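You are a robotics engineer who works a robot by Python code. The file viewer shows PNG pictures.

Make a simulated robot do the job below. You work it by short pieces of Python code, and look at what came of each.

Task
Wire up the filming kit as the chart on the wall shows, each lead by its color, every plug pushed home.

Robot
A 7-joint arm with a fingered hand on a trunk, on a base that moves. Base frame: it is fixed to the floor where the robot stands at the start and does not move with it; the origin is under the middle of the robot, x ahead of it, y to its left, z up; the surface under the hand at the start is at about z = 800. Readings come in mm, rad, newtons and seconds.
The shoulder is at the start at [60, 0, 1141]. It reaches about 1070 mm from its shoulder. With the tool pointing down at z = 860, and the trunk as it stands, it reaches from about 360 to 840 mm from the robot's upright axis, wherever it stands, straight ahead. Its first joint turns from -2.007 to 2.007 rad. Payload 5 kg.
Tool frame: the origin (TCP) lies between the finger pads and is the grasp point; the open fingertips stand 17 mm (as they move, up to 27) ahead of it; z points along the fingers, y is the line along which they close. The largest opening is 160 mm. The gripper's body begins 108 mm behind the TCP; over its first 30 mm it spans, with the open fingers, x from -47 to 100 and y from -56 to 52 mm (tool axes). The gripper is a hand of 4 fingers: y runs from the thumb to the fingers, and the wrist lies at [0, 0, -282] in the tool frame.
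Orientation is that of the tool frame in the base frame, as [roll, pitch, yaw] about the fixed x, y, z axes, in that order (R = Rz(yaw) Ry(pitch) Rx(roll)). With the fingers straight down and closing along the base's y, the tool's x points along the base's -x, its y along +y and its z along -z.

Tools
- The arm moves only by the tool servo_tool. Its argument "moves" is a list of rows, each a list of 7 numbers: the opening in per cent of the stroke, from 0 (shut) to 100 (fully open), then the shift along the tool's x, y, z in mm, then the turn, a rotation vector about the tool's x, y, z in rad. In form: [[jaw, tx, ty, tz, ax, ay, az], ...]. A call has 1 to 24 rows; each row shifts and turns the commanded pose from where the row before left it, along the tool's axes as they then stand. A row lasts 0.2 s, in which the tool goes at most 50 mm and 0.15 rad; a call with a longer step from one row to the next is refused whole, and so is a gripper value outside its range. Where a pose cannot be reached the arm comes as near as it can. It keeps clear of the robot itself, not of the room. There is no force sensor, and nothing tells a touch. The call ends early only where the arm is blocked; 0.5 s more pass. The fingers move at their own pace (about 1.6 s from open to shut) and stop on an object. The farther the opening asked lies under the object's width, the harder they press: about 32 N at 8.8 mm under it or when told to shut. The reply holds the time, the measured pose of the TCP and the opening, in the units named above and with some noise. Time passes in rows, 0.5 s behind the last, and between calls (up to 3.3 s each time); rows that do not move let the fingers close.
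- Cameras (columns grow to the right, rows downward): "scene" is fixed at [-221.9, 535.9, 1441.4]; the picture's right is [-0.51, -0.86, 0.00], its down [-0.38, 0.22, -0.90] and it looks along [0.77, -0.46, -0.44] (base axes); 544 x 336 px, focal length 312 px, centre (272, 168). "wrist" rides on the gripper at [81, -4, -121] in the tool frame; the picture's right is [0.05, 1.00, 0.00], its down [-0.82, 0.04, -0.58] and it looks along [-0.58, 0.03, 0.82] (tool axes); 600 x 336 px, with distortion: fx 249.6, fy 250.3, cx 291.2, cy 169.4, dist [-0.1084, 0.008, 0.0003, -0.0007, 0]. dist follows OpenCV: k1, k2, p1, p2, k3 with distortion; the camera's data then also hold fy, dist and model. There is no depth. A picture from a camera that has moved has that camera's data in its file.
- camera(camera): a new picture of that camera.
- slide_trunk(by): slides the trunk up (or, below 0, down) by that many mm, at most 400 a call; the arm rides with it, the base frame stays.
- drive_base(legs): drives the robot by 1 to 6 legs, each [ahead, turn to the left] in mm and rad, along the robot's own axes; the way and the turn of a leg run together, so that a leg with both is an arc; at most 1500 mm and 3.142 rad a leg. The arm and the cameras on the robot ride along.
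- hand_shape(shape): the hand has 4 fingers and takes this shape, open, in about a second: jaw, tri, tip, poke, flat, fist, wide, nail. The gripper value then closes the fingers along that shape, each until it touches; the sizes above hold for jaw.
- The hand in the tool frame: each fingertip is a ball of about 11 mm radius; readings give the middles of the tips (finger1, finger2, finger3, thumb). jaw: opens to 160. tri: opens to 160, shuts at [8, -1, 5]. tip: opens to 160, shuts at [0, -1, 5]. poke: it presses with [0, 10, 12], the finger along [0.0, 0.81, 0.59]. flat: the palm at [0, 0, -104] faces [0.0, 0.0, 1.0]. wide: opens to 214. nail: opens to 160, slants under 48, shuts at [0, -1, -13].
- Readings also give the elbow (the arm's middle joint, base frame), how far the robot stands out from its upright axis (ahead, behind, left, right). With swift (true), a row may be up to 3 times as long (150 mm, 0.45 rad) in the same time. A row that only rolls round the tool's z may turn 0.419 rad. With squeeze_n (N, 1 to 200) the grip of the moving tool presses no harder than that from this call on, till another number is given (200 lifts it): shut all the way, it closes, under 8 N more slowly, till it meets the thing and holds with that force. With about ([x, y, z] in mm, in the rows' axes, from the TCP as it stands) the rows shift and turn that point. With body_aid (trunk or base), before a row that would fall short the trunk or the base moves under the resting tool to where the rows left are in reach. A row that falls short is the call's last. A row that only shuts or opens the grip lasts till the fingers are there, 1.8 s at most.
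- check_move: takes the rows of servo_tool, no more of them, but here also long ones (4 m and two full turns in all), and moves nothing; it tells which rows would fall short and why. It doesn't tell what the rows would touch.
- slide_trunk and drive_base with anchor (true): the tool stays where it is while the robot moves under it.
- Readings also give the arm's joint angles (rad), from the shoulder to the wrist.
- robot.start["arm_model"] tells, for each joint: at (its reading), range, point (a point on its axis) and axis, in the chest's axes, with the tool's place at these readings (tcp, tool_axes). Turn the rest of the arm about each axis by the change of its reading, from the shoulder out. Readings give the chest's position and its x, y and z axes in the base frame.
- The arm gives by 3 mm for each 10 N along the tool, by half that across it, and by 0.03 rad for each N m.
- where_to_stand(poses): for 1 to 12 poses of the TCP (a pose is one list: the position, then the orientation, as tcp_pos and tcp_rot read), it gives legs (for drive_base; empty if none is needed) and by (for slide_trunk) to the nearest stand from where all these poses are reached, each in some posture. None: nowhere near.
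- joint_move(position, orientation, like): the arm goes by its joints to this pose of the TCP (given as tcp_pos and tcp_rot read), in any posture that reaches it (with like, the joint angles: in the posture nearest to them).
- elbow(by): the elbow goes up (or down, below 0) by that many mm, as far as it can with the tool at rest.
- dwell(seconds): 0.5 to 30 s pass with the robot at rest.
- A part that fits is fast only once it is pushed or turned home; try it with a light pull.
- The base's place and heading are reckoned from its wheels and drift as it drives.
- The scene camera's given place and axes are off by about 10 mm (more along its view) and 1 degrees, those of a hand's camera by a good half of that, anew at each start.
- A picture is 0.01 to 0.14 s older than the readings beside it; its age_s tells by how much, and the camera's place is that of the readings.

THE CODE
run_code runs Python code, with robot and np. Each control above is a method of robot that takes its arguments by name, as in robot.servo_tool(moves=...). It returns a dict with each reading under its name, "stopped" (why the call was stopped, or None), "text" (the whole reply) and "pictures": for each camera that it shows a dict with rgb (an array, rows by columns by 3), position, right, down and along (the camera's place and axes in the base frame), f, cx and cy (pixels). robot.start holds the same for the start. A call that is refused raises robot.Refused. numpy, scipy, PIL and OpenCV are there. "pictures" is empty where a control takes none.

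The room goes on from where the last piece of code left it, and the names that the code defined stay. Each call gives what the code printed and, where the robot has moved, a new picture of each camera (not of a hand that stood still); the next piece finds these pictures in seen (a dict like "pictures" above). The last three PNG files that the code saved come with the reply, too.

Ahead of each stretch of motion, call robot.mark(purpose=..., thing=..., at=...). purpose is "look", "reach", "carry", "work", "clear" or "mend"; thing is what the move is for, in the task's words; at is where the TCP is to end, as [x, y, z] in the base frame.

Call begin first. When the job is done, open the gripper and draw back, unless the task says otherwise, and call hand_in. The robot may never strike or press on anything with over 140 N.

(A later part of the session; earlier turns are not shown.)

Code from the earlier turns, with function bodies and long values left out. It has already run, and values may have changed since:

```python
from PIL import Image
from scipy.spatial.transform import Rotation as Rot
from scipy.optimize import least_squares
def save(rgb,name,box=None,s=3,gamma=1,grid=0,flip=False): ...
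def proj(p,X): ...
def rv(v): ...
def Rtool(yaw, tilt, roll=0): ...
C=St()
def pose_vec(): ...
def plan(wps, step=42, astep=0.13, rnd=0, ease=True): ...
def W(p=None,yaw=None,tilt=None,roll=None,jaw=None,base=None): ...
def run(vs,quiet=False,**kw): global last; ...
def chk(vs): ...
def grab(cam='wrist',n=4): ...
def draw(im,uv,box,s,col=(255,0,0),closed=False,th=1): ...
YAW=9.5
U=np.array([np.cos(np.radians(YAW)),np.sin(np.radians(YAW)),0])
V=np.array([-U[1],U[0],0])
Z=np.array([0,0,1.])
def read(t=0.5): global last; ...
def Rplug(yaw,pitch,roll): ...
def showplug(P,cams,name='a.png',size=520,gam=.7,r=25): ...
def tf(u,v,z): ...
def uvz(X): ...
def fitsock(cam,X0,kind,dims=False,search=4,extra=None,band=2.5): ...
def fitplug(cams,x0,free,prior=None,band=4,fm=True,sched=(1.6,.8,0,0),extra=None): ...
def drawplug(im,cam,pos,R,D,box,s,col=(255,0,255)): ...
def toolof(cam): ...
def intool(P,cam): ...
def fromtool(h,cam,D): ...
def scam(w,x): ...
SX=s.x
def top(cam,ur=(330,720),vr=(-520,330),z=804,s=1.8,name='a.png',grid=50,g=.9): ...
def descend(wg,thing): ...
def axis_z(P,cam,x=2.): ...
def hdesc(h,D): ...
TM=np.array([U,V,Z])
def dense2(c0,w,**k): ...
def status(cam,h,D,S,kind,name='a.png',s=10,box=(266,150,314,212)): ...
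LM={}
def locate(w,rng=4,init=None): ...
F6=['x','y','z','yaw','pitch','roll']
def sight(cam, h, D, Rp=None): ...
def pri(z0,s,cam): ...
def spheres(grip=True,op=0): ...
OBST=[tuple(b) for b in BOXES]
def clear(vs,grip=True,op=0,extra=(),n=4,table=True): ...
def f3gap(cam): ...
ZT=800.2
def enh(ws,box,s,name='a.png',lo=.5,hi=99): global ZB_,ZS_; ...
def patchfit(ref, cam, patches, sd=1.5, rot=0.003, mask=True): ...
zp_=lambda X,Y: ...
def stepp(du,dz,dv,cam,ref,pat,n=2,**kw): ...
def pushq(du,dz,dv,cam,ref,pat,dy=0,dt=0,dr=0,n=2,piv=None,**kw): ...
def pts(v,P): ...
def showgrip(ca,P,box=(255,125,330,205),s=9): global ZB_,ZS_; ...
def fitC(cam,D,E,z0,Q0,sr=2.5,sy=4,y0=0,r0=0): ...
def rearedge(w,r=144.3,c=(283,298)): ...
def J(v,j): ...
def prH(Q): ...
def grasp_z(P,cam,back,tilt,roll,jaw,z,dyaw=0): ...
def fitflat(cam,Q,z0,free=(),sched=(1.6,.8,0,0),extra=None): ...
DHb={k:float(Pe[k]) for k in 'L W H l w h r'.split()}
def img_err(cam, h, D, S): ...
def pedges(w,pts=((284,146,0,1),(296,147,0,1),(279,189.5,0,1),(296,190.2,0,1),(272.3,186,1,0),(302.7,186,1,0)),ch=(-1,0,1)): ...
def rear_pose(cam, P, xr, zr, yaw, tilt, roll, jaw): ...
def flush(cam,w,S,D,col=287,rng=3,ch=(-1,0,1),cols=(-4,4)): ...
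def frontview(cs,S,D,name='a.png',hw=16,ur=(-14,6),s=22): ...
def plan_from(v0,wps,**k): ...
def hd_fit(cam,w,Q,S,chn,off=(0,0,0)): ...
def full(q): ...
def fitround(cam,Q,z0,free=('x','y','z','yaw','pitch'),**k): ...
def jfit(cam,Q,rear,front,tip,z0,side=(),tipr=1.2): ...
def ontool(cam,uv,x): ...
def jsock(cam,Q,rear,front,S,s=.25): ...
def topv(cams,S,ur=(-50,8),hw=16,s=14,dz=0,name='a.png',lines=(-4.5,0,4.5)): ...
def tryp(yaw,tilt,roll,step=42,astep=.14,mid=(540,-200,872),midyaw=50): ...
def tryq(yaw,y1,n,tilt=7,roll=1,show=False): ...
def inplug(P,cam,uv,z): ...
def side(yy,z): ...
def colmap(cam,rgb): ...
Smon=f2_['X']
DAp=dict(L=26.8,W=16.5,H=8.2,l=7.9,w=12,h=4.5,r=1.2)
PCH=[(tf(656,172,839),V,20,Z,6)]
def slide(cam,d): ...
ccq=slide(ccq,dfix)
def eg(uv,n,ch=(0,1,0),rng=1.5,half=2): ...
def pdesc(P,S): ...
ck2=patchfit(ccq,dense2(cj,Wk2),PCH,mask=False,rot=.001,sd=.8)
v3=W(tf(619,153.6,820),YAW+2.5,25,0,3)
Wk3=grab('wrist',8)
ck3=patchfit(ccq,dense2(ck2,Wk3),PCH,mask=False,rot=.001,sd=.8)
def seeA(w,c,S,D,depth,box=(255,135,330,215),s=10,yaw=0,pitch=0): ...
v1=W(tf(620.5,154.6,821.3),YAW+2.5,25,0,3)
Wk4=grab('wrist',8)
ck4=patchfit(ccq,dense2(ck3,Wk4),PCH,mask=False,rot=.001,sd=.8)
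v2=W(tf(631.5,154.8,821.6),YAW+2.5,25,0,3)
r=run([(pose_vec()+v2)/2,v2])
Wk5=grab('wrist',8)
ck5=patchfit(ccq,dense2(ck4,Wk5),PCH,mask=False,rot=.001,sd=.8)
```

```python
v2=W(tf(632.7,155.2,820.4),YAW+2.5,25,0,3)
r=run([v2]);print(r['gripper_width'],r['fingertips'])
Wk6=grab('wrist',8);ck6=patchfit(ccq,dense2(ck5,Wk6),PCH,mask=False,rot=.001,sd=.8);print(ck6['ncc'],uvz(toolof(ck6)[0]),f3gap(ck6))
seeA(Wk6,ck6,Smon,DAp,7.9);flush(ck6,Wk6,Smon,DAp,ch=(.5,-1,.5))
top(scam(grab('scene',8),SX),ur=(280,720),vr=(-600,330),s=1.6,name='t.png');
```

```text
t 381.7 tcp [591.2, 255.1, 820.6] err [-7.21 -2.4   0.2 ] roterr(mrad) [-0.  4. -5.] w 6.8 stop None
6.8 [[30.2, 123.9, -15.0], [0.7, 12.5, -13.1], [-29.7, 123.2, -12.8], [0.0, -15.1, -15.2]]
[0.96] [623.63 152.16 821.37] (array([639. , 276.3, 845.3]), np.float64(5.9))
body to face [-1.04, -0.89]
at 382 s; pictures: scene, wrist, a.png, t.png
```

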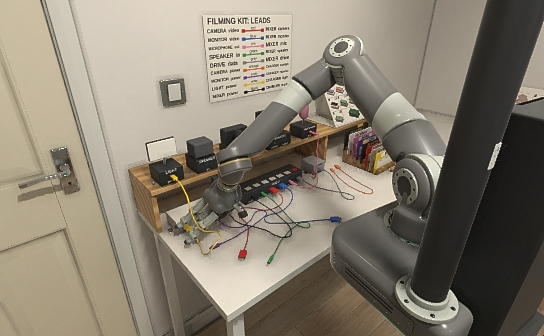

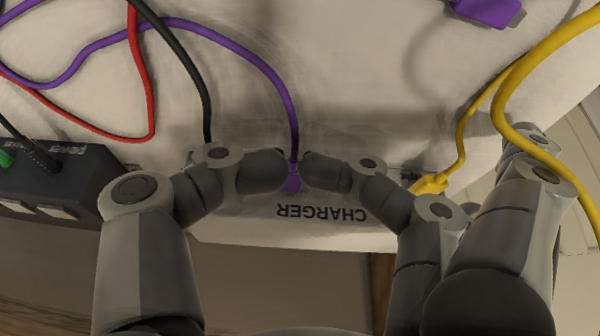

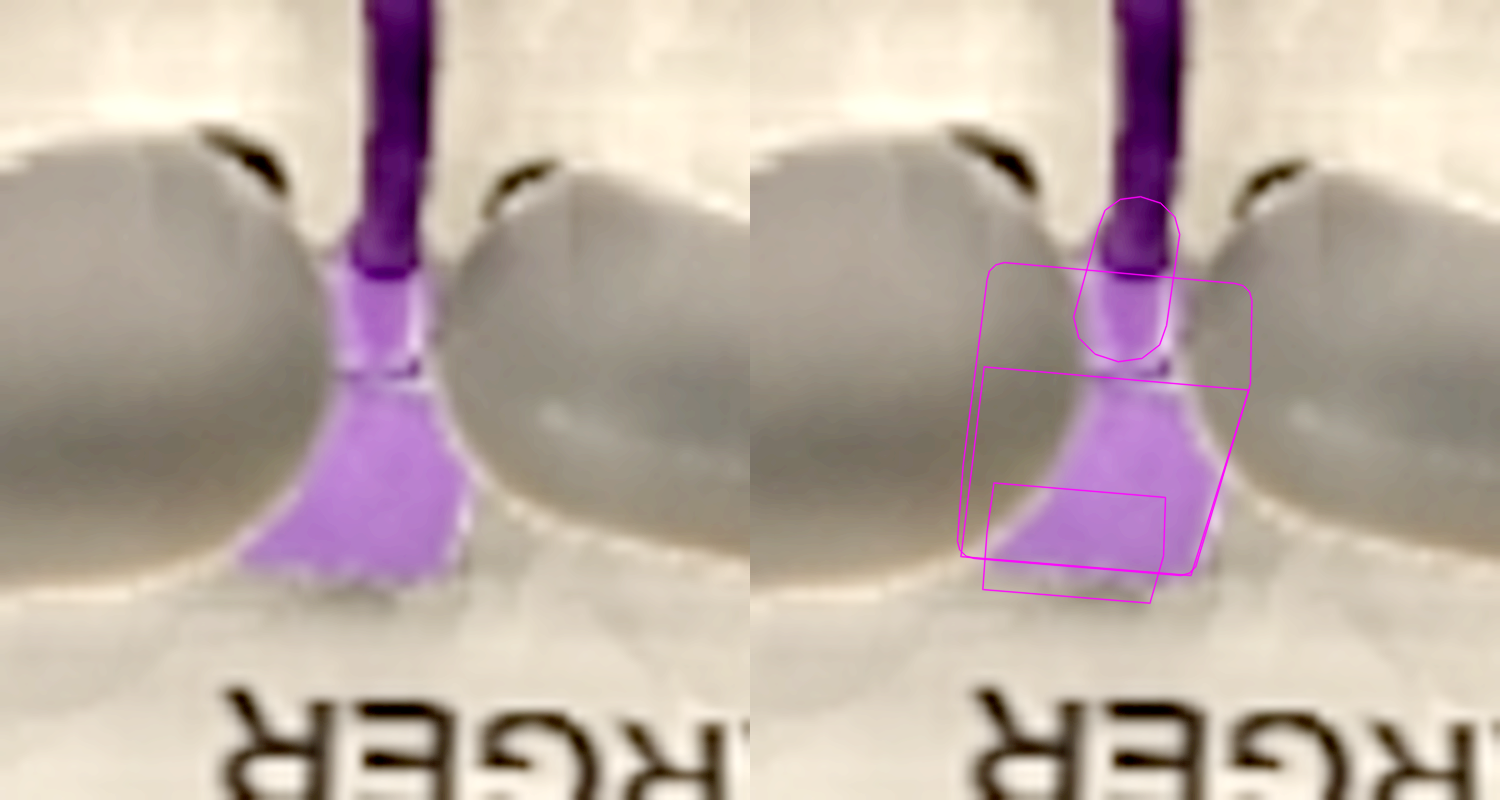

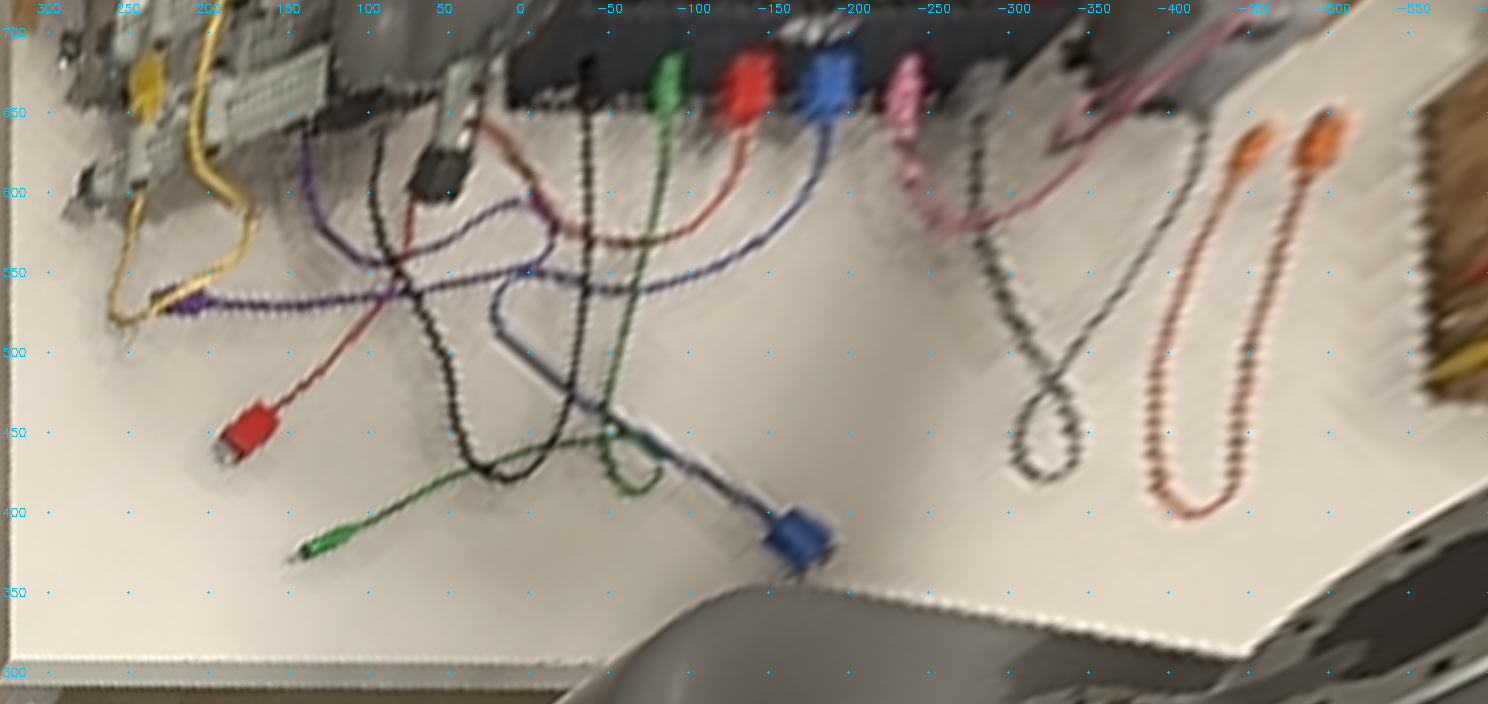

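```python
OBST.append((618,656,143.7,160.3,820,828.6))
print(last['joints'] if 'joints' in last else last.keys())
print([ (j['range']) for j in robot.start['arm_model']['joints']] if 'joints' in robot.start['arm_model'] else robot.start['arm_model'])
print(last['text'])
up=W(tf(590,152,880),YAW+2.5,25,0,14)
for nm,p,y,t,ro in(('red',(455,165,850),150,4,0),('red',(455,165,850),-210,4,0),('purple',(535,212,850),92,26,6),('purple',(535,212,850),-268,26,6)):
    print(nm,y);chk(plan([up,W(tf(*p),YAW+y,t,ro,14)]))
for k in LM: print(k,np.round(uvz(LM[k]['X']),1))
```

```text
dict_keys(['stopped', 'text', 'clock', 'tcp_pos', 'tcp_rot', 'gripper_width', 'shape', 'fingertips', 'joint angles', 'elbow', "joints allow a turn about the tool's z of", 'trunk travel left (down, up)', 'robot x, y, heading', 'stands out', 'chest position', 'chest axes', 'pictures'])
{'at': [-0.09111, -0.11327, -0.16266, 2.04675, -0.429, 1.42873, -2.04308], 'range': [[-1.95477, 1.95477], [-0.31416, 2.70526], [-2.56563, 2.56563], [0.03491, 2.56563], [-2.86234, 2.86234], [-2.86234, 2.86234], [-3.00197, 3.00197]], 'point': [[60.0, -0.1, -99.9], [60.0, -0.1, 0.1], [46.9, -1.3, 115.4], [55.6, -6.9, 388.9], [187.0, -16.0, 381.0], [436.3, -31.9, 285.8], [436.3, -31.9, 215.8]], 'axis': [[0.0, 0.0, -1.0], [-0.091, 0.9958, 0.0], [-0.1125, -0.0103, 0.9936], [0.0704, 0.9974, 0.0183], [0.9326, -0.0593, -0.3561], [0.3944, 0.7709, -0.5002], [0.0002, -0.0001, -1.0]], 'slides': [False, False, False, False, False, False, False], 'tcp': [436.3, -31.9, 4.1], 'tool_axes': [[-1.0, 0.0005, -0.0002], [0.0005, 1.0, -0.0001], [0.0002, -0.0001, -1.0]]}
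clock: 381.7
tcp_pos: [591.2, 255.1, 820.6]
tcp_rot: [3.141, 0.432, -2.937]
gripper_width: 6.8
shape: nail
fingertips: [[30.2, 123.9, -15.0], [0.7, 12.5, -13.1], [-29.7, 123.2, -12.8], [0.0, -15.1, -15.2]]
joint angles: [0.29, 1.021, 0.979, 2.025, -2.047, 0.922, -0.183]
elbow: [394.0, -65.2, 1323.4]
joints allow a turn about the tool's z of: [3.84, -2.967]
trunk travel left (down, up): [-750.0, 240.0]
robot x, y, heading: [-5.3, 2.2, -0.0]
stands out: [611.0, 302.0, 396.0, 345.0]
chest position: [-1.1, -0.2, 1140.0]
chest axes: [[1.0, 0.0, 0.0015], [0.0, 1.0, 0.0006], [-0.0015, -0.0006, 1.0]]
red 150
would fall short: row 21, 22, 23 (row 21: joint 7 at its end (1 is at the shoulder); short by 4.0 mm and 0.07 rad; another posture of the arm reaches the last pose; with body_aid the robot looks for a place from which the rows are in reach)
fingertips at the last pose, as now bent (base frame): [[408.0, 111.0, 863.0], [418.0, 226.0, 863.0], [352.0, 133.0, 866.0], [428.0, 252.0, 866.0]]
red -210
every row is in reach
fingertips at the last pose, as now bent (base frame): [[408.0, 111.0, 863.0], [418.0, 226.0, 862.0], [352.0, 133.0, 865.0], [428.0, 252.0, 865.0]]
purple 92
every row is in reach
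fingertips at the last pose, as now bent (base frame): [[379.0, 240.0, 864.0], [483.0, 290.0, 862.0], [372.0, 295.0, 888.0], [510.0, 295.0, 862.0]]
purple -268
every row is in reach
fingertips at the last pose, as now bent (base frame): [[380.0, 241.0, 864.0], [483.0, 291.0, 862.0], [372.0, 295.0, 888.0], [511.0, 295.0, 862.0]]
btn0 [675.8 -18.3 852.6]
btn1 [675.8 -58.1 852.6]
btn2 [675.8 -98.  852.6]
btn3 [ 675.7 -137.9  852.6]
btn4 [ 675.7 -177.7  852.6]
btn5 [ 675.7 -217.7  852.6]
btn6 [ 675.7 -257.5  852.6]
mixdrv [ 655.9 -257.5  823.8]
mixmic [ 655.9 -209.8  823.8]
mixmon [ 656.  -161.9  823.8]
mixcam [ 656.  -114.1  823.8]
mixspk [656.  -66.5 823.8]
campow [706.5  -1.9 983.3]
camvid [706.5 -53.8 983.3]
monpow [ 706.4 -174.5  983.3]
mixpow [656.1 -18.5 823.8]
drive [ 655.8 -392.6  823.8]
chglight [655.7 249.4 824.5]
mic [ 706.7 -371.8  983.6]
light [706.7 246.  983.6]
speaker [706.7 122.  983.6]
monvid [ 706.7 -227.   983.6]
chgcam [655.7 201.9 824.5]
chgmon [655.7 154.4 824.5]
chgmix [656.2 104.6 823.8]
p-271_809 [ 655.9 -270.9  808.5]
p-255_809 [ 655.9 -255.   808.4]
p-239_809 [ 655.9 -238.9  808.4]
p-223_809 [ 655.9 -222.9  808.4]
p-207_809 [ 655.9 -206.9  808.3]
p-175_809 [ 656.  -174.9  808.3]
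p-159_809 [ 656.  -158.8  808.3]
p-143_809 [ 656.  -142.5  808.2]
p-127_809 [ 656.  -126.3  808.2]
p-111_809 [ 656.  -110.2  808.2]
p-95_809 [656.  -94.9 808.9]
p-79_809 [656.  -78.8 809. ]
p-159_840 [ 656.  -158.7  839.8]
p-143_840 [ 656.  -142.6  839.7]
p-127_840 [ 656.  -126.4  839.3]
p94_809 [656.2  91.7 805.1]
p-398_809 [ 655.8 -397.9  808.4]
p-414_840 [ 655.8 -413.9  839.6]
p-398_840 [ 655.8 -397.6  839.5]
p-382_840 [ 655.8 -381.8  839.4]
p-68_968 [706.5 -67.8 967.8]
p-52_968 [706.5 -51.9 967.6]
p-36_968 [706.5 -35.7 967.7]
p-20_968 [706.5 -19.6 967.7]
p-4_968 [706.5  -5.4 966.8]
p12_968 [706.5  10.5 966.8]
p-52_999 [706.5 -51.8 998.8]
p-36_999 [706.5 -35.6 998.7]
p-20_999 [706.5 -19.7 998.8]
p-4_999 [706.5  -3.6 998.9]
p-245_968 [ 706.4 -243.9  967.7]
p-181_968 [ 706.4 -180.4  967.5]
p-165_968 [ 706.4 -164.4  967.7]
p-403_999 [ 706.2 -402.2  998.7]
p-387_999 [ 706.3 -387.7 1000.7]
p-371_999 [ 706.3 -371.7 1000.7]
at 382 s; pictures: scene, wrist
```

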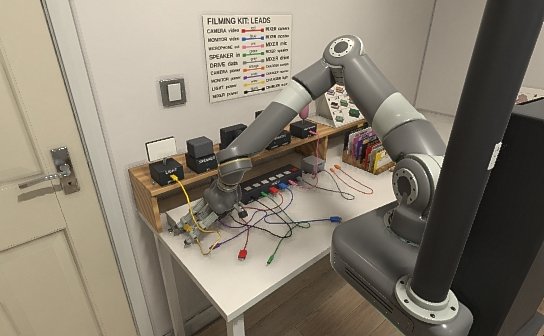

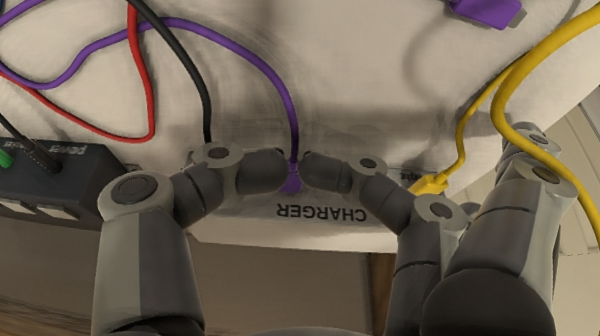

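```python
s0=dict(robot.start['pictures']['scene']);s0['rgb']=s0['rgb'].astype(np.float32);cs0=scam(s0,SX)
big=[k for k,v in globals().items() if isinstance(v,dict) and 'rgb' in v and np.shape(v['rgb'])[1]==544];print(big)
box=(130,85,330,200);im=save(s0['rgb'],None,box,7,.6)
for v0,v1,nm in((-82.3,25.6,'cam'),(-259,-143.3,'mon'),(84,160,'spk'),(208,284,'light')):
    for z in(1007.6,1060,1100):
        draw(im,proj(cs0,np.array([tf(706.7,v0,z),tf(706.7,v1,z),tf(786,v1,z),tf(786,v0,z)])),box,7,(0,255,255) if z<1010 else (255,255,0) if z<1070 else (255,0,255),True)
Image.fromarray(im).save('a.png')
hi=[(k,np.round(uvz(v['cmd'][:3])),np.round(v['cmd'][3:6]-[YAW,0,0])) for k,v in globals().items() if isinstance(v,dict) and 'all' in v and 'cmd' in v and v['rgb'].shape[1]==600 and v['cmd'][2]>900]
for h in hi: print(*h)
```

```text
['S0', 'S1', 'S2', 'sc_', 'scm', 'S1c', 'S0c', 'S3', 'S', 'S4', 'S5', 'S6', 'S7', 'S8', 'S9', 's0', 'cs0']
W1 [483. -81. 930.] [-2. 28.  0.]
Wg2 [ 680. -369.  981.] [-0.  7. 20.]
at 382 s; pictures: a.png
```

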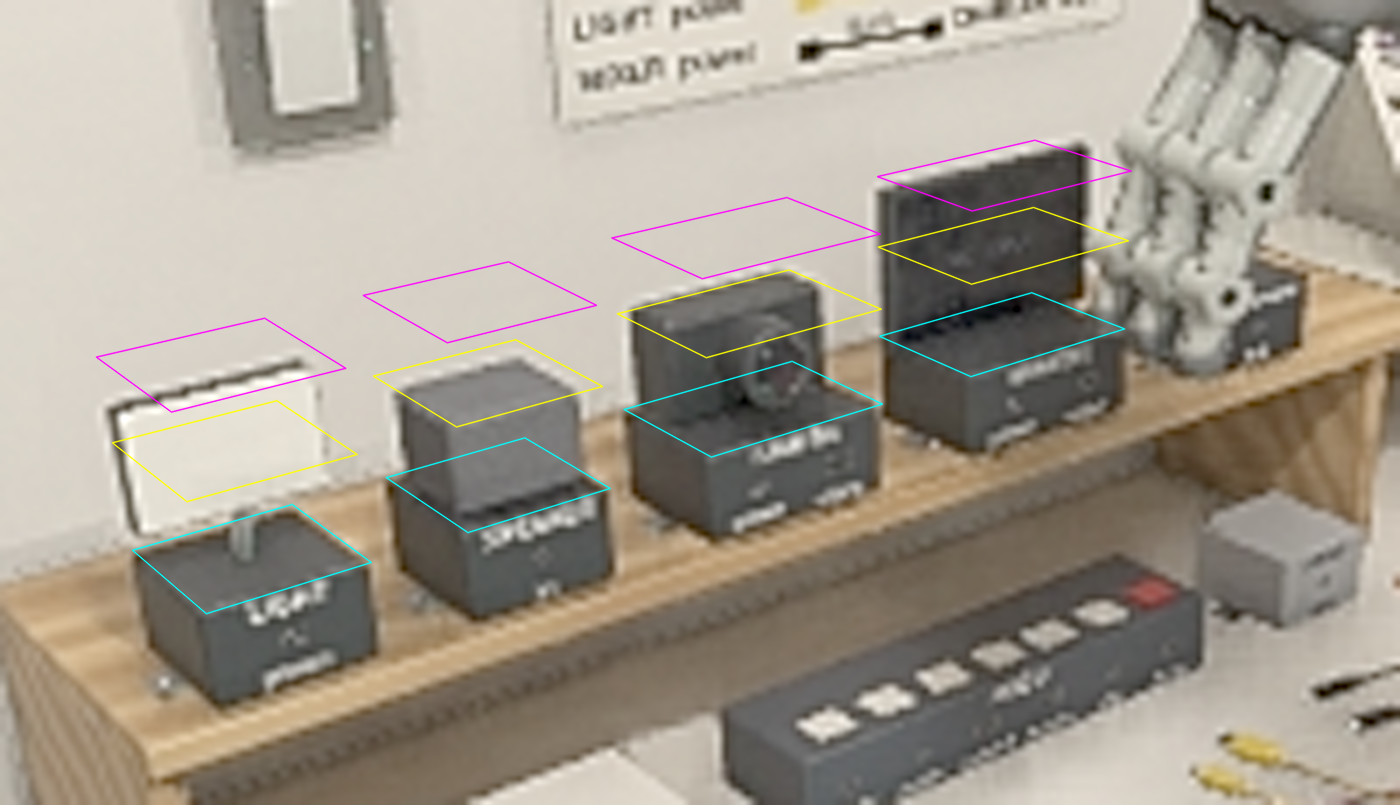

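```python
def links(v,grip=True,boxes=None):
    # smallest gaps of the finger links (capsules) to the obstacle boxes
    names,Pc,rr=spheres(grip,0);d=dict(zip(names,Pc));out=[]
    for f in('f1','f3'):
        for a,b,r in((f,f+'k1',11),(f+'k1',f+'k2',12),(f+'k2',f+'b',13)):
            X=(v[:3]+np.linspace(d[a],d[b],12)@Rtool(*v[3:6]).T)@TM.T
            for j,bx in enumerate(OBST):
                lo=np.array(bx[0::2]);hi=np.array(bx[1::2]);q=np.abs(X-(lo+hi)/2)-(hi-lo)/2;g=(np.linalg.norm(np.maximum(q,0),axis=1)+np.minimum(q.max(1),0)-r).min()
                if g<12: out.append((round(float(g),1),a,j))
    return sorted(out)[:4]
for t,ro,ps,bk in((22,2.5,1,2),(25,3,1.5,1),(25,3,0,1),(28,3,1,1)):
    for nm in('camvid','monvid'):
        S_=uvz(LM[nm]['X']);v=W(tf(S_[0]-28.5+bk,S_[1]+1.5,S_[2]+2),YAW+ps,t,ro);print(nm,t,ro,ps,bk,links(v))
w1=W(tf(614,152.5,821),YAW+2.5,25,0,8);w2=W(tf(607,140,848),YAW+2.5,25,2,14);w3=W(tf(597,85,872),YAW+8,24,2,17);w4=W(tf(500,105,890),YAW+65,22,2,17);w5=W(tf(458,162,848),YAW+134,22,2.5,17)
vs=[w1]+plan_from(w1,[w2,w3,w4,w5],rnd=25);print(len(vs));clear(vs,grip=False,op=3);r=chk(vs)
```

```text
camvid 22 2.5 1 2 [(1.1, 'f3', 4), (5.6, 'f3k1', 4)]
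monvid 22 2.5 1 2 [(-2.7, 'f3', 5), (4.8, 'f3k1', 5)]
camvid 25 3 1.5 1 [(2.6, 'f3', 4), (8.8, 'f3k1', 4)]
monvid 25 3 1.5 1 [(-1.0, 'f3', 5), (8.1, 'f3k1', 5)]
camvid 25 3 0 1 [(1.1, 'f3', 4), (7.4, 'f3k1', 4)]
monvid 25 3 0 1 [(-2.7, 'f3', 5), (6.8, 'f3k1', 5)]
camvid 28 3 1 1 [(2.8, 'f3', 4), (10.0, 'f3k1', 4)]
monvid 28 3 1 1 [(-1.1, 'f3', 5), (9.4, 'f3k1', 5)]
21
clearance: [(2.2, 'f2', 'box20', 'row', 0.0), (2.2, 'thk1', 'box18', 'row', 0.0), (2.9, 'th', 'box20', 'row', 0.0), (9.0, 'f1', 'box9', 'row', 0.0)]
would fall short: row 20, 21 (row 20: joint 7 at its end (1 is at the shoulder); short by 9.0 mm and 0.122 rad; another posture of the arm reaches the last pose; with body_aid the robot looks for a place from which the rows are in reach)
fingertips at the last pose, as now bent (base frame): [[379.0, 117.0, 856.0], [422.0, 223.0, 860.0], [335.0, 152.0, 877.0], [439.0, 245.0, 861.0]]
at 382 s; pictures: scene, wrist
```

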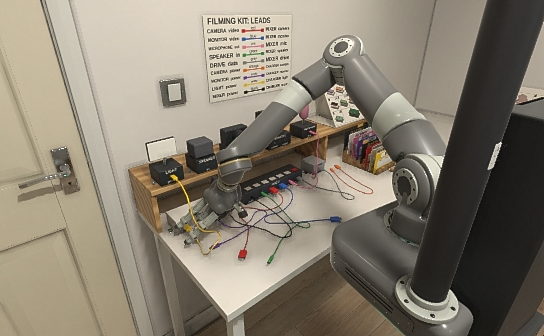

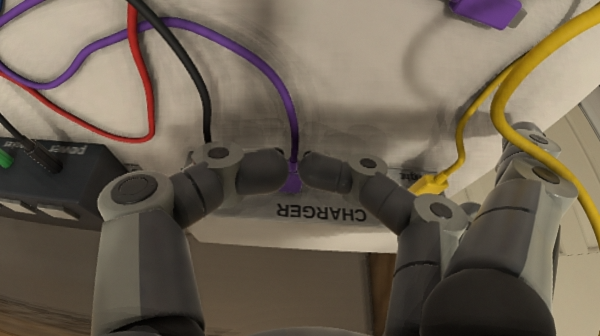

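```python
AM=robot.start['arm_model'];A0=np.array(AM['at']);AP=np.array(AM['point']);AX=np.array(AM['axis']);RG=np.array(AM['range'])
def fkq(q,chest):
    R=np.eye(3);t=np.zeros(3);el=None
    for i in range(7):
        Ri=rv(AX[i]*(q[i]-A0[i]));t=t+R@(AP[i]-Ri@AP[i]);R=R@Ri
        if i==3: el=R@AP[3]+t
    return R@np.array(AM['tcp'])+t+chest,R@np.array(AM['tool_axes']).T,el+chest
qn=np.array(last['joint angles']);CH=np.array(last['chest position']);print(fkq(qn,CH)[0],last['tcp_pos'],fkq(qn,CH)[2])
def ikq(v,q0,q3=None,chest=None):
    chest=CH if chest is None else chest;Rd=Rtool(*v[3:6])
    def res(q):
        p,R,e=fkq(q,chest);return np.r_[p-v[:3],Rot.from_matrix(Rd.T@R).as_rotvec()*300,(q[2]-q3)*300 if q3 is not None else (q-q0)*.5]
    s=least_squares(res,q0);return s.x,np.abs(s.fun[:6]).max()
for q3 in(1.3,1.0,.6,.2,-.2,-.6,-1):
    q=qn.copy()
    for v in vs[::3]+[vs[-1]]: q,e=ikq(v,q,q3)
    print(q3,np.round(q,2),round(e,2),np.round(fkq(q,CH)[2]))
```

```text
[590.23 254.77 819.71] [591.2, 255.1, 820.6] [ 395.37  -66.46 1323.52]
1.3 [ 0.57  1.28  1.3   1.98 -1.37  1.33 -3.26] 0.0 [ 394. -170. 1240.]
1.0 [ 0.41  0.96  1.    1.98 -0.87  1.03 -3.45] 0.0 [ 374. -101. 1345.]
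0.6 [ 0.12  0.73  0.6   1.98 -0.35  0.9  -3.81] 0.0 [ 342.  -11. 1406.]
0.2 [-0.21  0.64  0.2   1.98  0.02  0.91 -4.13] 0.0 [ 314.   62. 1427.]
-0.2 [-0.55  0.64 -0.2   1.98 -2.31 -1.01 -0.73] 0.0 [ 287.  130. 1427.]
-0.6 [-0.88  0.73 -0.6   1.98 -1.98 -1.18 -0.88] 0.0 [ 257.  202. 1406.]
-1 [-1.17  0.96 -1.    1.98 -1.57 -1.51 -0.96] 0.0 [ 218.  289. 1345.]
at 382 s; pictures: none, as the robot has not moved
```

```python
Sc=scam(grab('scene',12),SX)
top(Sc,ur=(400,500),vr=(110,220),z=808,s=7,name='a.png',grid=20)
def scenefit(Sc,D,u,v,hd):
    p=tf(u,v,ZT+D['H']/2)+Rplug(YAW+hd,0,0)[:,0]*D['L']/2
    P=fitplug([Sc],dict(D,x=p[0],y=p[1],z=p[2],yaw=YAW+hd,pitch=0,roll=0),['x','y','yaw'],fm=False,sched=(1.2,.6,0,0),band=3)
    print('centre',uvz(P['pos']-P['R'][:,0]*D['L']/2),'heading %.1f'%(P['yaw']-YAW),P['sd']);return P
for hd in(125,145): Pr=scenefit(Sc,DHb,447,175,hd)
showplug(Pr,[Sc],'b.png',600,r=45)
for y in(116,120,124):
    print(y);chk([w1]+plan_from(w1,[w2,w3,w4,W(tf(458,162,848),YAW+y,22,2.5,17),W(tf(455,166,807),YAW+y,22,2.5,17)],rnd=25))
```

```text
centre [446.1  178.04 805.75] heading 130.1 {'x': 0.28, 'y': 0.24, 'yaw': 0.68}
centre [446.1  178.05 805.75] heading 130.1 {'x': 0.28, 'y': 0.24, 'yaw': 0.68}
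116
every row is in reach
fingertips at the last pose, as now bent (base frame): [[341.0, 140.0, 815.0], [415.0, 228.0, 819.0], [310.0, 187.0, 836.0], [438.0, 244.0, 820.0]]
120
every row is in reach
fingertips at the last pose, as now bent (base frame): [[348.0, 135.0, 815.0], [415.0, 228.0, 819.0], [313.0, 179.0, 836.0], [438.0, 245.0, 821.0]]
124
every row is in reach
fingertips at the last pose, as now bent (base frame): [[355.0, 130.0, 815.0], [416.0, 227.0, 819.0], [318.0, 172.0, 836.0], [437.0, 246.0, 820.0]]
at 382 s; pictures: scene, wrist, a.png, b.png
```

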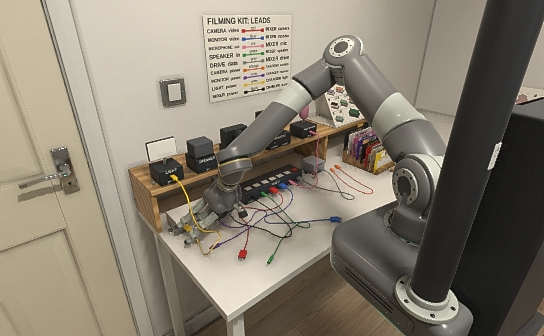

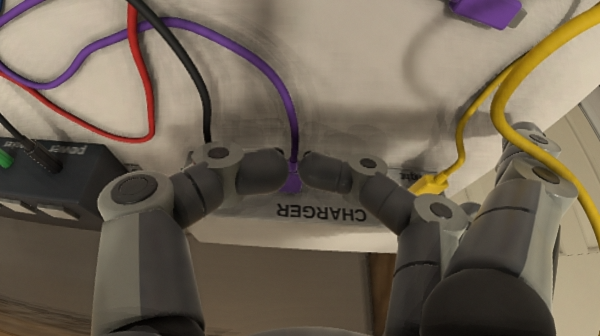

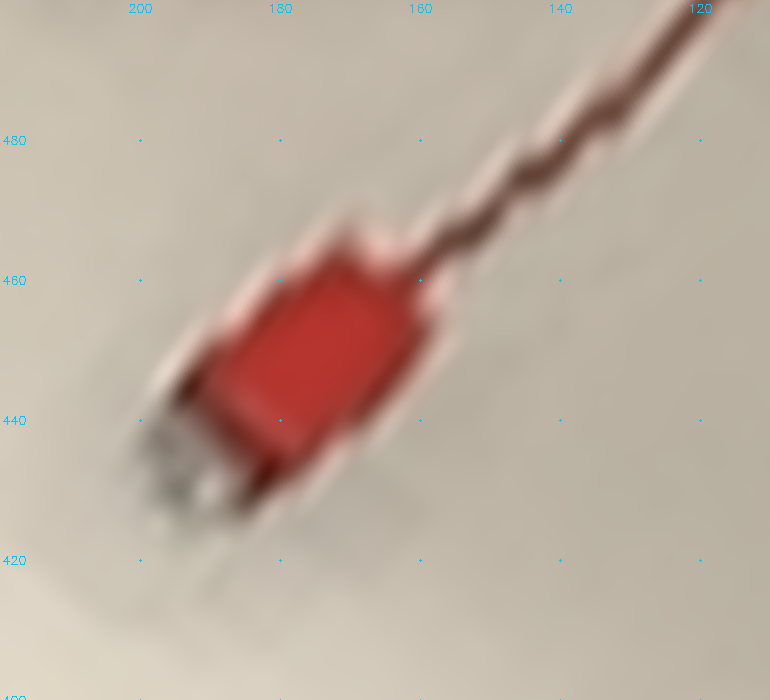

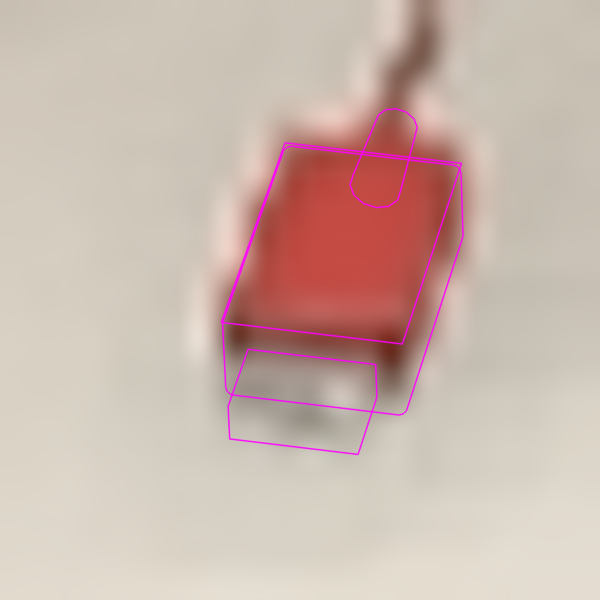

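```python
w5=W(tf(458,163,846),YAW+122,22,2.5,16)
robot.mark(purpose='clear',thing='purple plug in CHARGER monitor',at=list(w2[:3].round()))
vs=[w1]+plan_from(w1,[w2,w3,w4,w5],rnd=25)
run(vs[:2],quiet=True)
Wv1=grab('wrist',8)
robot.mark(purpose='reach',thing='red plug (free end)',at=list(w5[:3].round()))
r=run(vs[2:]);print(r['joint angles'],r["joints allow a turn about the tool's z of"])
Wr1=grab('wrist',6);cr1=locate(Wr1)
p=tf(446,178,ZT+5.55)+Rplug(YAW+131,0,0)[:,0]*14.25
Pr=fitplug([cr1],dict(DHb,x=p[0],y=p[1],z=p[2],yaw=YAW+131,pitch=0,roll=0),['x','y','yaw'],sched=(3,1.6,.8,0,0))
print(uvz(Pr['pos']),Pr['yaw']-YAW,Pr['sd'],Pr['rms']);showplug(Pr,[cr1],'a.png',600,r=32);save(Wv1['rgb'],'b.png',None,2,.8);
```

```text
t 386.6 tcp [426.2, 236.0, 846.1] err [ 1.38 -0.36  0.1 ] roterr(mrad) [ 4. -1.  4.] w 26.3 stop None
[0.628, 1.3, 1.309, 2.04, -1.393, 1.236, -3.014] [6.283, 0.0]
[438.16 186.17 805.75] 130.31267491519333 {'x': 0.04, 'y': 0.03, 'yaw': 0.1} 0.6747147944225382
at 387 s; pictures: scene, wrist, a.png, b.png
```

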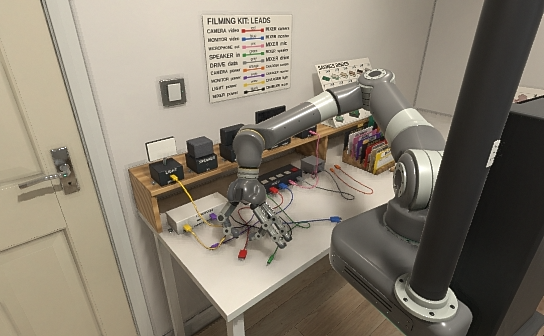

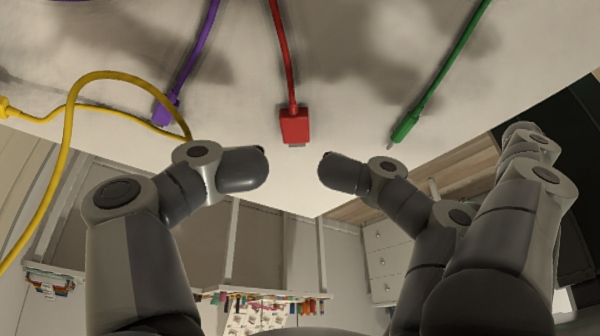

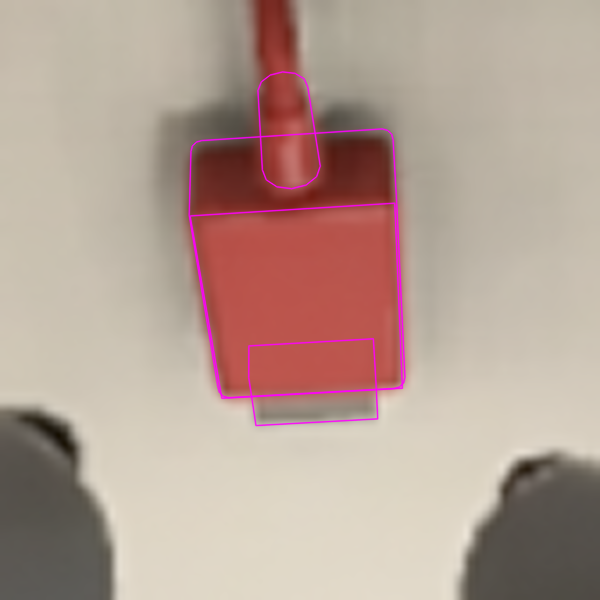

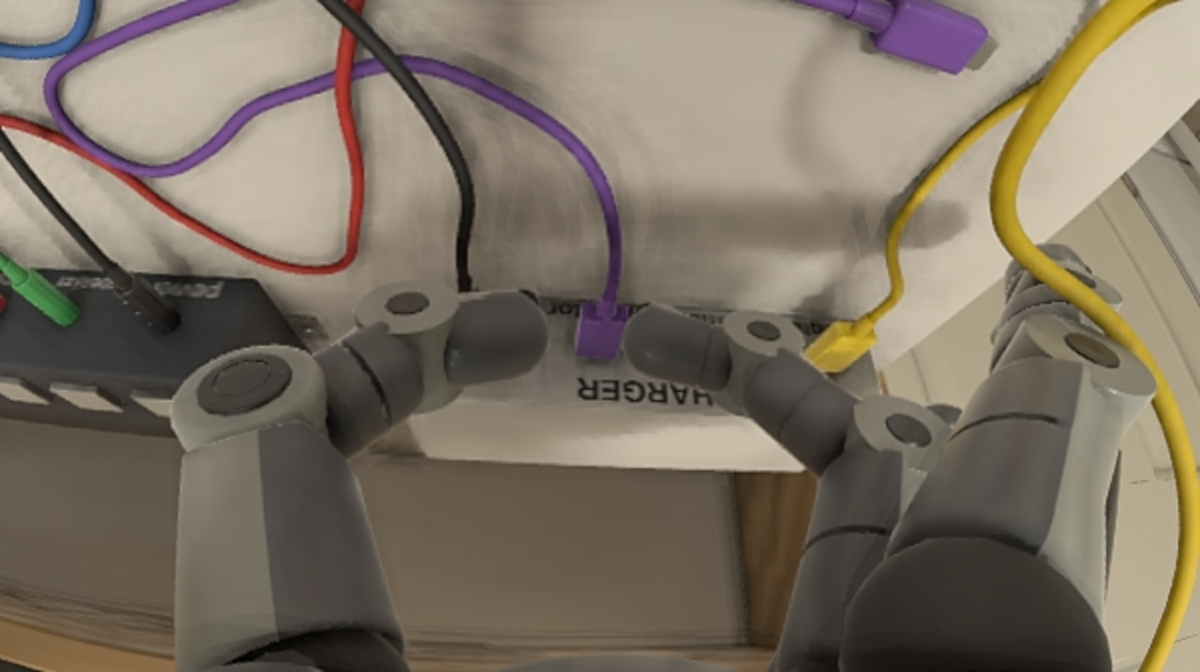

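```python
wg=grasp_z(Pr,cr1,2.8,22,2,15,806.5,dyaw=-7.5);print(uvz(wg[:3]),wg[3]-YAW)
rr_=chk([wg]);assert 'every row' in rr_['text']
Wr2=descend(wg,'red plug (free end)');cr2=dense2(cr1,Wr2);print(cr2['q'],cr2['dev'],uvz(toolof(cr2)[0]))
P_=fitplug([cr2],Pr,['x','y','yaw'],sched=(1.6,.8,0,0));hdesc(intool(P_,cr2),DHb);print('rear',intool(P_,cr2)[0]-intool(P_,cr2)[1][:,0]*28.5);showplug(P_,[cr2],'a.png',700,r=32)
```

```text
[452.69 166.12 805.79] 122.81267491519333
every row is in reach
fingertips at the last pose, as now bent (base frame): [[351.0, 131.0, 813.0], [405.0, 220.0, 818.0], [314.0, 174.0, 834.0], [443.0, 253.0, 818.0]]
t 387.7 tcp [419.8, 238.0, 804.9] err [ 0.73 -0.56 -0.89] roterr(mrad) [ 1.  5. -3.] w 24.4 stop None
[[30.1, 123.5, -14.1], [0.7, 22.2, -12.5], [-29.1, 121.7, -11.5], [-0.1, -24.4, -13.9]]
1.1793458461761475 [-0.82  0.83 -0.73] [452.47 166.57 805.95]
front [-22.87   1.11   9.69] tip [-30.64   2.2   12.94] rel yaw 8.0 pitch -22.5 roll 0.5
rear [ 3.2  -2.57 -1.23]
at 388 s; pictures: scene, wrist, a.png
```

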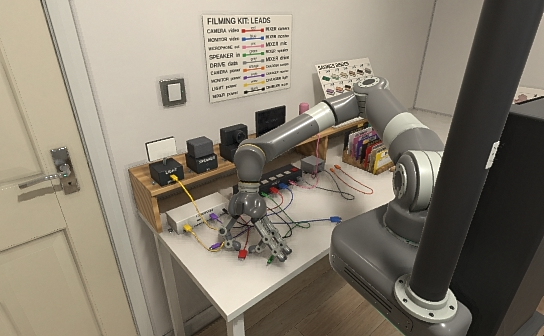

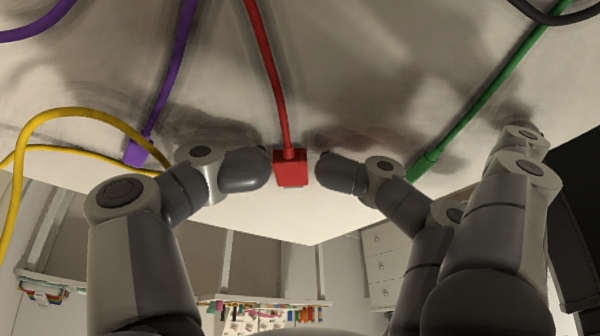

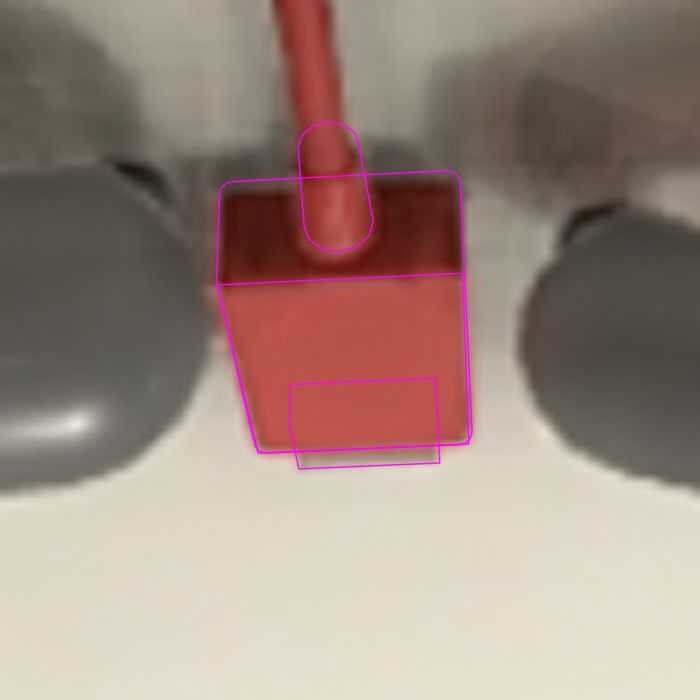

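```python
Rt_=Rtool(*pose_vec()[3:6])
a=W(C.p+[0,0,1.0]-Rt_[:,1]*.6,jaw=0)
r=run([a],squeeze_n=18);print(r['gripper_width'],r['fingertips'])
robot.mark(purpose='carry',thing='red plug to CAMERA video',at=list(tf(672,-53,986).round()))
r=run([W(C.p+[0,0,8]),W(C.p+[0,0,24]+U*4-V*4,yaw=C.yaw-3)]);print(r['gripper_width'],r['fingertips'])
Wr3=grab('wrist',8);cr3=locate(Wr3)
h0=(np.array([-23.3,-1.5,11.5]),np.diag([-1.,1,-1])@Rplug(0,-22,0))
Q=fromtool(h0,cr3,DHb)
Pr3=fitplug([cr3],Q,F6,prior=lambda q:pri(1.5,1.,cr3)(q),sched=(3,1.6,.8,0,0));hR=intool(Pr3,cr3);hdesc(hR,DHb);print(axis_z(Pr3,cr3),Pr3['sd'],Pr3['rms']);showplug(Pr3,[cr3],'a.png',700,r=32)
```

```text
t 388.3 tcp [420.0, 238.6, 806.8] err [ 0.49 -0.36  0.03] roterr(mrad) [ 1.  5. -3.] w 15.3 stop None
15.3 [[30.2, 122.6, -12.5], [-0.4, 17.0, -12.6], [-29.3, 120.8, -10.2], [-0.7, -20.6, -14.4]]
t 389.2 tcp [423.8, 236.1, 833.3] err [-0.31  0.43  2.53] roterr(mrad) [2. 0. 1.] w 10.5 stop None
10.5 [[30.2, 110.5, -2.4], [-0.2, 14.7, -11.9], [-29.1, 106.9, -1.0], [-0.4, -21.2, -13.2]]
front [-24.03  -1.07  14.78] tip [-31.86  -0.85  18.09] rel yaw 1.6 pitch -23.0 roll 3.3
3.749604395091989 {'x': 0.22, 'y': 0.24, 'z': 0.19, 'yaw': 0.17, 'pitch': 0.15, 'roll': 0.23} 0.6654423962231321
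at 389 s; pictures: scene, wrist, a.png
```

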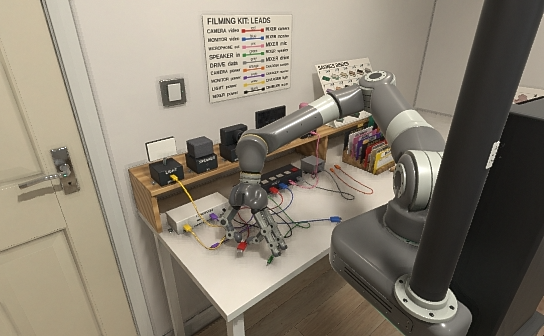

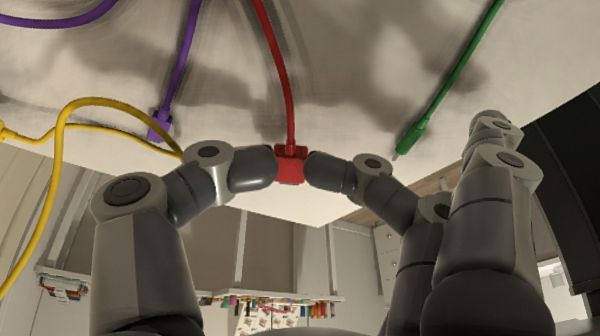

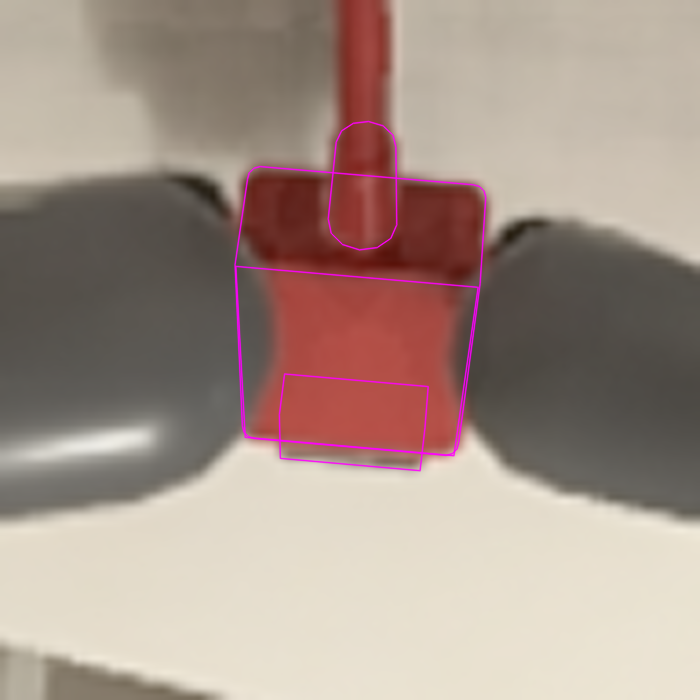

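```python
def aim0(h,D,S,gap,Rp=None,dz=0,dv=0):
    Rp=Rplug(YAW,0,0) if Rp is None else Rp;Rt2=Rp@h[1].T;p=S+Z*dz+V*dv-Rp[:,0]*(gap+D['l'])-Rt2@h[0]
    y,a,b=Rot.from_matrix(Rt2@np.diag([-1.,1,-1])).as_euler('ZXY',degrees=True);return W(p,y,-b,a)
Scv=LM['camvid']['X'].copy()
for dep,ps,ro in((8.5,0,0),(8.5,2,1.5),(5,0,0),(5,2,1.5),(4,3,1.5)):
    v=aim0(hR,DHb,Scv,-dep,Rplug(YAW+ps,0,ro));print(dep,ps,ro,np.round(uvz(v[:3]),1),np.round(v[3:6]-[YAW,0,0],1),links(v))
print(uvz(sight(cr3,hR,DHb)))
pre=aim0(hR,DHb,Scv,18,Rplug(YAW+1.5,0,1),dz=9)
m1=W(tf(490,120,880),YAW+90,22,1);m2=W(tf(570,-10,975),YAW+22,23,-1)
vs=plan([m1,m2,pre],rnd=45);print(len(vs));clear(vs,grip=True,op=2);r=chk(vs)
```

```text
8.5 0 0 [678.6 -51.8 987.5] [-1.5 23.  -2.7] [(0.7, 'f3', 4), (2.2, 'f3k1', 4)]
8.5 2 1.5 [678.6 -52.9 987.5] [ 0.5 23.  -1.2] [(1.6, 'f3', 4), (4.8, 'f3k1', 4)]
5 0 0 [675.1 -51.8 987.5] [-1.5 23.  -2.7] [(2.3, 'f3', 4), (4.2, 'f3k1', 4)]
5 2 1.5 [675.1 -53.  987.5] [ 0.5 23.  -1.2] [(3.5, 'f3', 4), (7.0, 'f3k1', 4)]
4 3 1.5 [674.1 -53.6 987.5] [ 1.5 23.  -1.2] [(5.0, 'f3', 4), (8.8, 'f3k1', 4)]
[ 0.87 -0.02 -0.49]
18
clearance: [(12.2, 'f1', 'box9', 'row', 0.0), (18.8, 'f3', 'box4', 'row', 17.0)]
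every row is in reach
fingertips at the last pose, as now bent (base frame): [[606.0, 158.0, 984.0], [645.0, 70.0, 1008.0], [661.0, 166.0, 1007.0], [651.0, 34.0, 1010.0]]
at 389 s; pictures: scene, wrist
```

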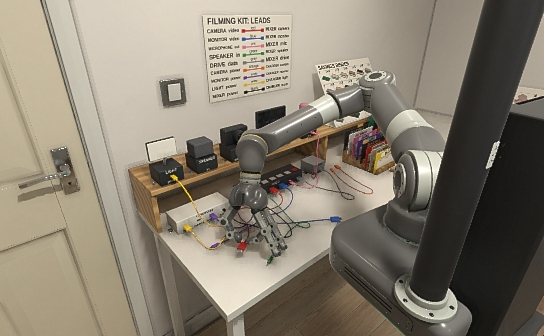

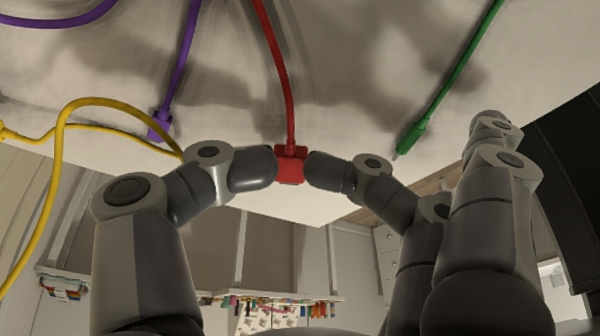

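```python
pre=aim0(hR,DHb,Scv,17,Rplug(YAW+.5,0,.5),dz=3)
vs=plan([m1,m2,pre],rnd=45);r=run(vs);print(r['joint angles'],r['fingertips'])
r=run([pre],squeeze_n=200);print(r['fingertips'])
Wr4=grab('wrist',8);cr4=locate(Wr4);print(cr4['n'],cr4['sd'],uvz(toolof(cr4)[0]),uvz(C.p))
Pr4=fitplug([cr4],fromtool(hR,cr4,DHb),F6,prior=lambda q:pri(3.7,.3,cr4)(q),sched=(1.6,.8,0,0));hR4=intool(Pr4,cr4);hdesc(hR4,DHb);print(axis_z(Pr4,cr4),Pr4['sd'],Pr4['rms'])
fs=fitsock(cr4,Scv,'H',search=3);print(fs['x'],fs['r2'])
status(cr4,hR4,DHb,fs['X'],'H',box=(262,138,322,212));
```

```text
t 393.3 tcp [652.5, 56.7, 991.1] err [-0.3   0.49  0.61] roterr(mrad) [-0.  2.  2.] w 10.4 stop None
[0.899, 0.88, 1.374, 1.967, -1.614, 1.082, -0.967] [[30.1, 96.1, 4.1], [-0.2, 14.7, -11.9], [-29.8, 95.1, 4.2], [-0.4, -21.2, -13.2]]
t 394.3 tcp [652.5, 57.4, 991.7] err [-0.3   1.19  1.21] roterr(mrad) [-4. -2.  6.] w 8.5 stop None
[[30.2, 94.9, 4.4], [-0.2, 14.7, -11.9], [-29.8, 95.1, 4.2], [0.1, -20.5, -12.7]]
14 [0.4  0.28 0.37] [653.49 -51.74 991.25] [653.12 -52.31 990.49]
front [-23.51  -1.52  13.92] tip [-31.43  -1.38  17.  ] rel yaw 1.0 pitch -21.2 roll 2.1
3.996150898895369 {'x': 0.33, 'y': 0.15, 'z': 0.2, 'yaw': 0.38, 'pitch': 0.25, 'roll': 0.62} 0.7754118701202944
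[-0.16 -0.05] 0.6312018143813206
tip - socket (u,v,z) [-17.45   0.28   4.56] yaw 0.3 pitch 1.5 roll -0.7
at 399 s; pictures: scene, wrist, a.png
```

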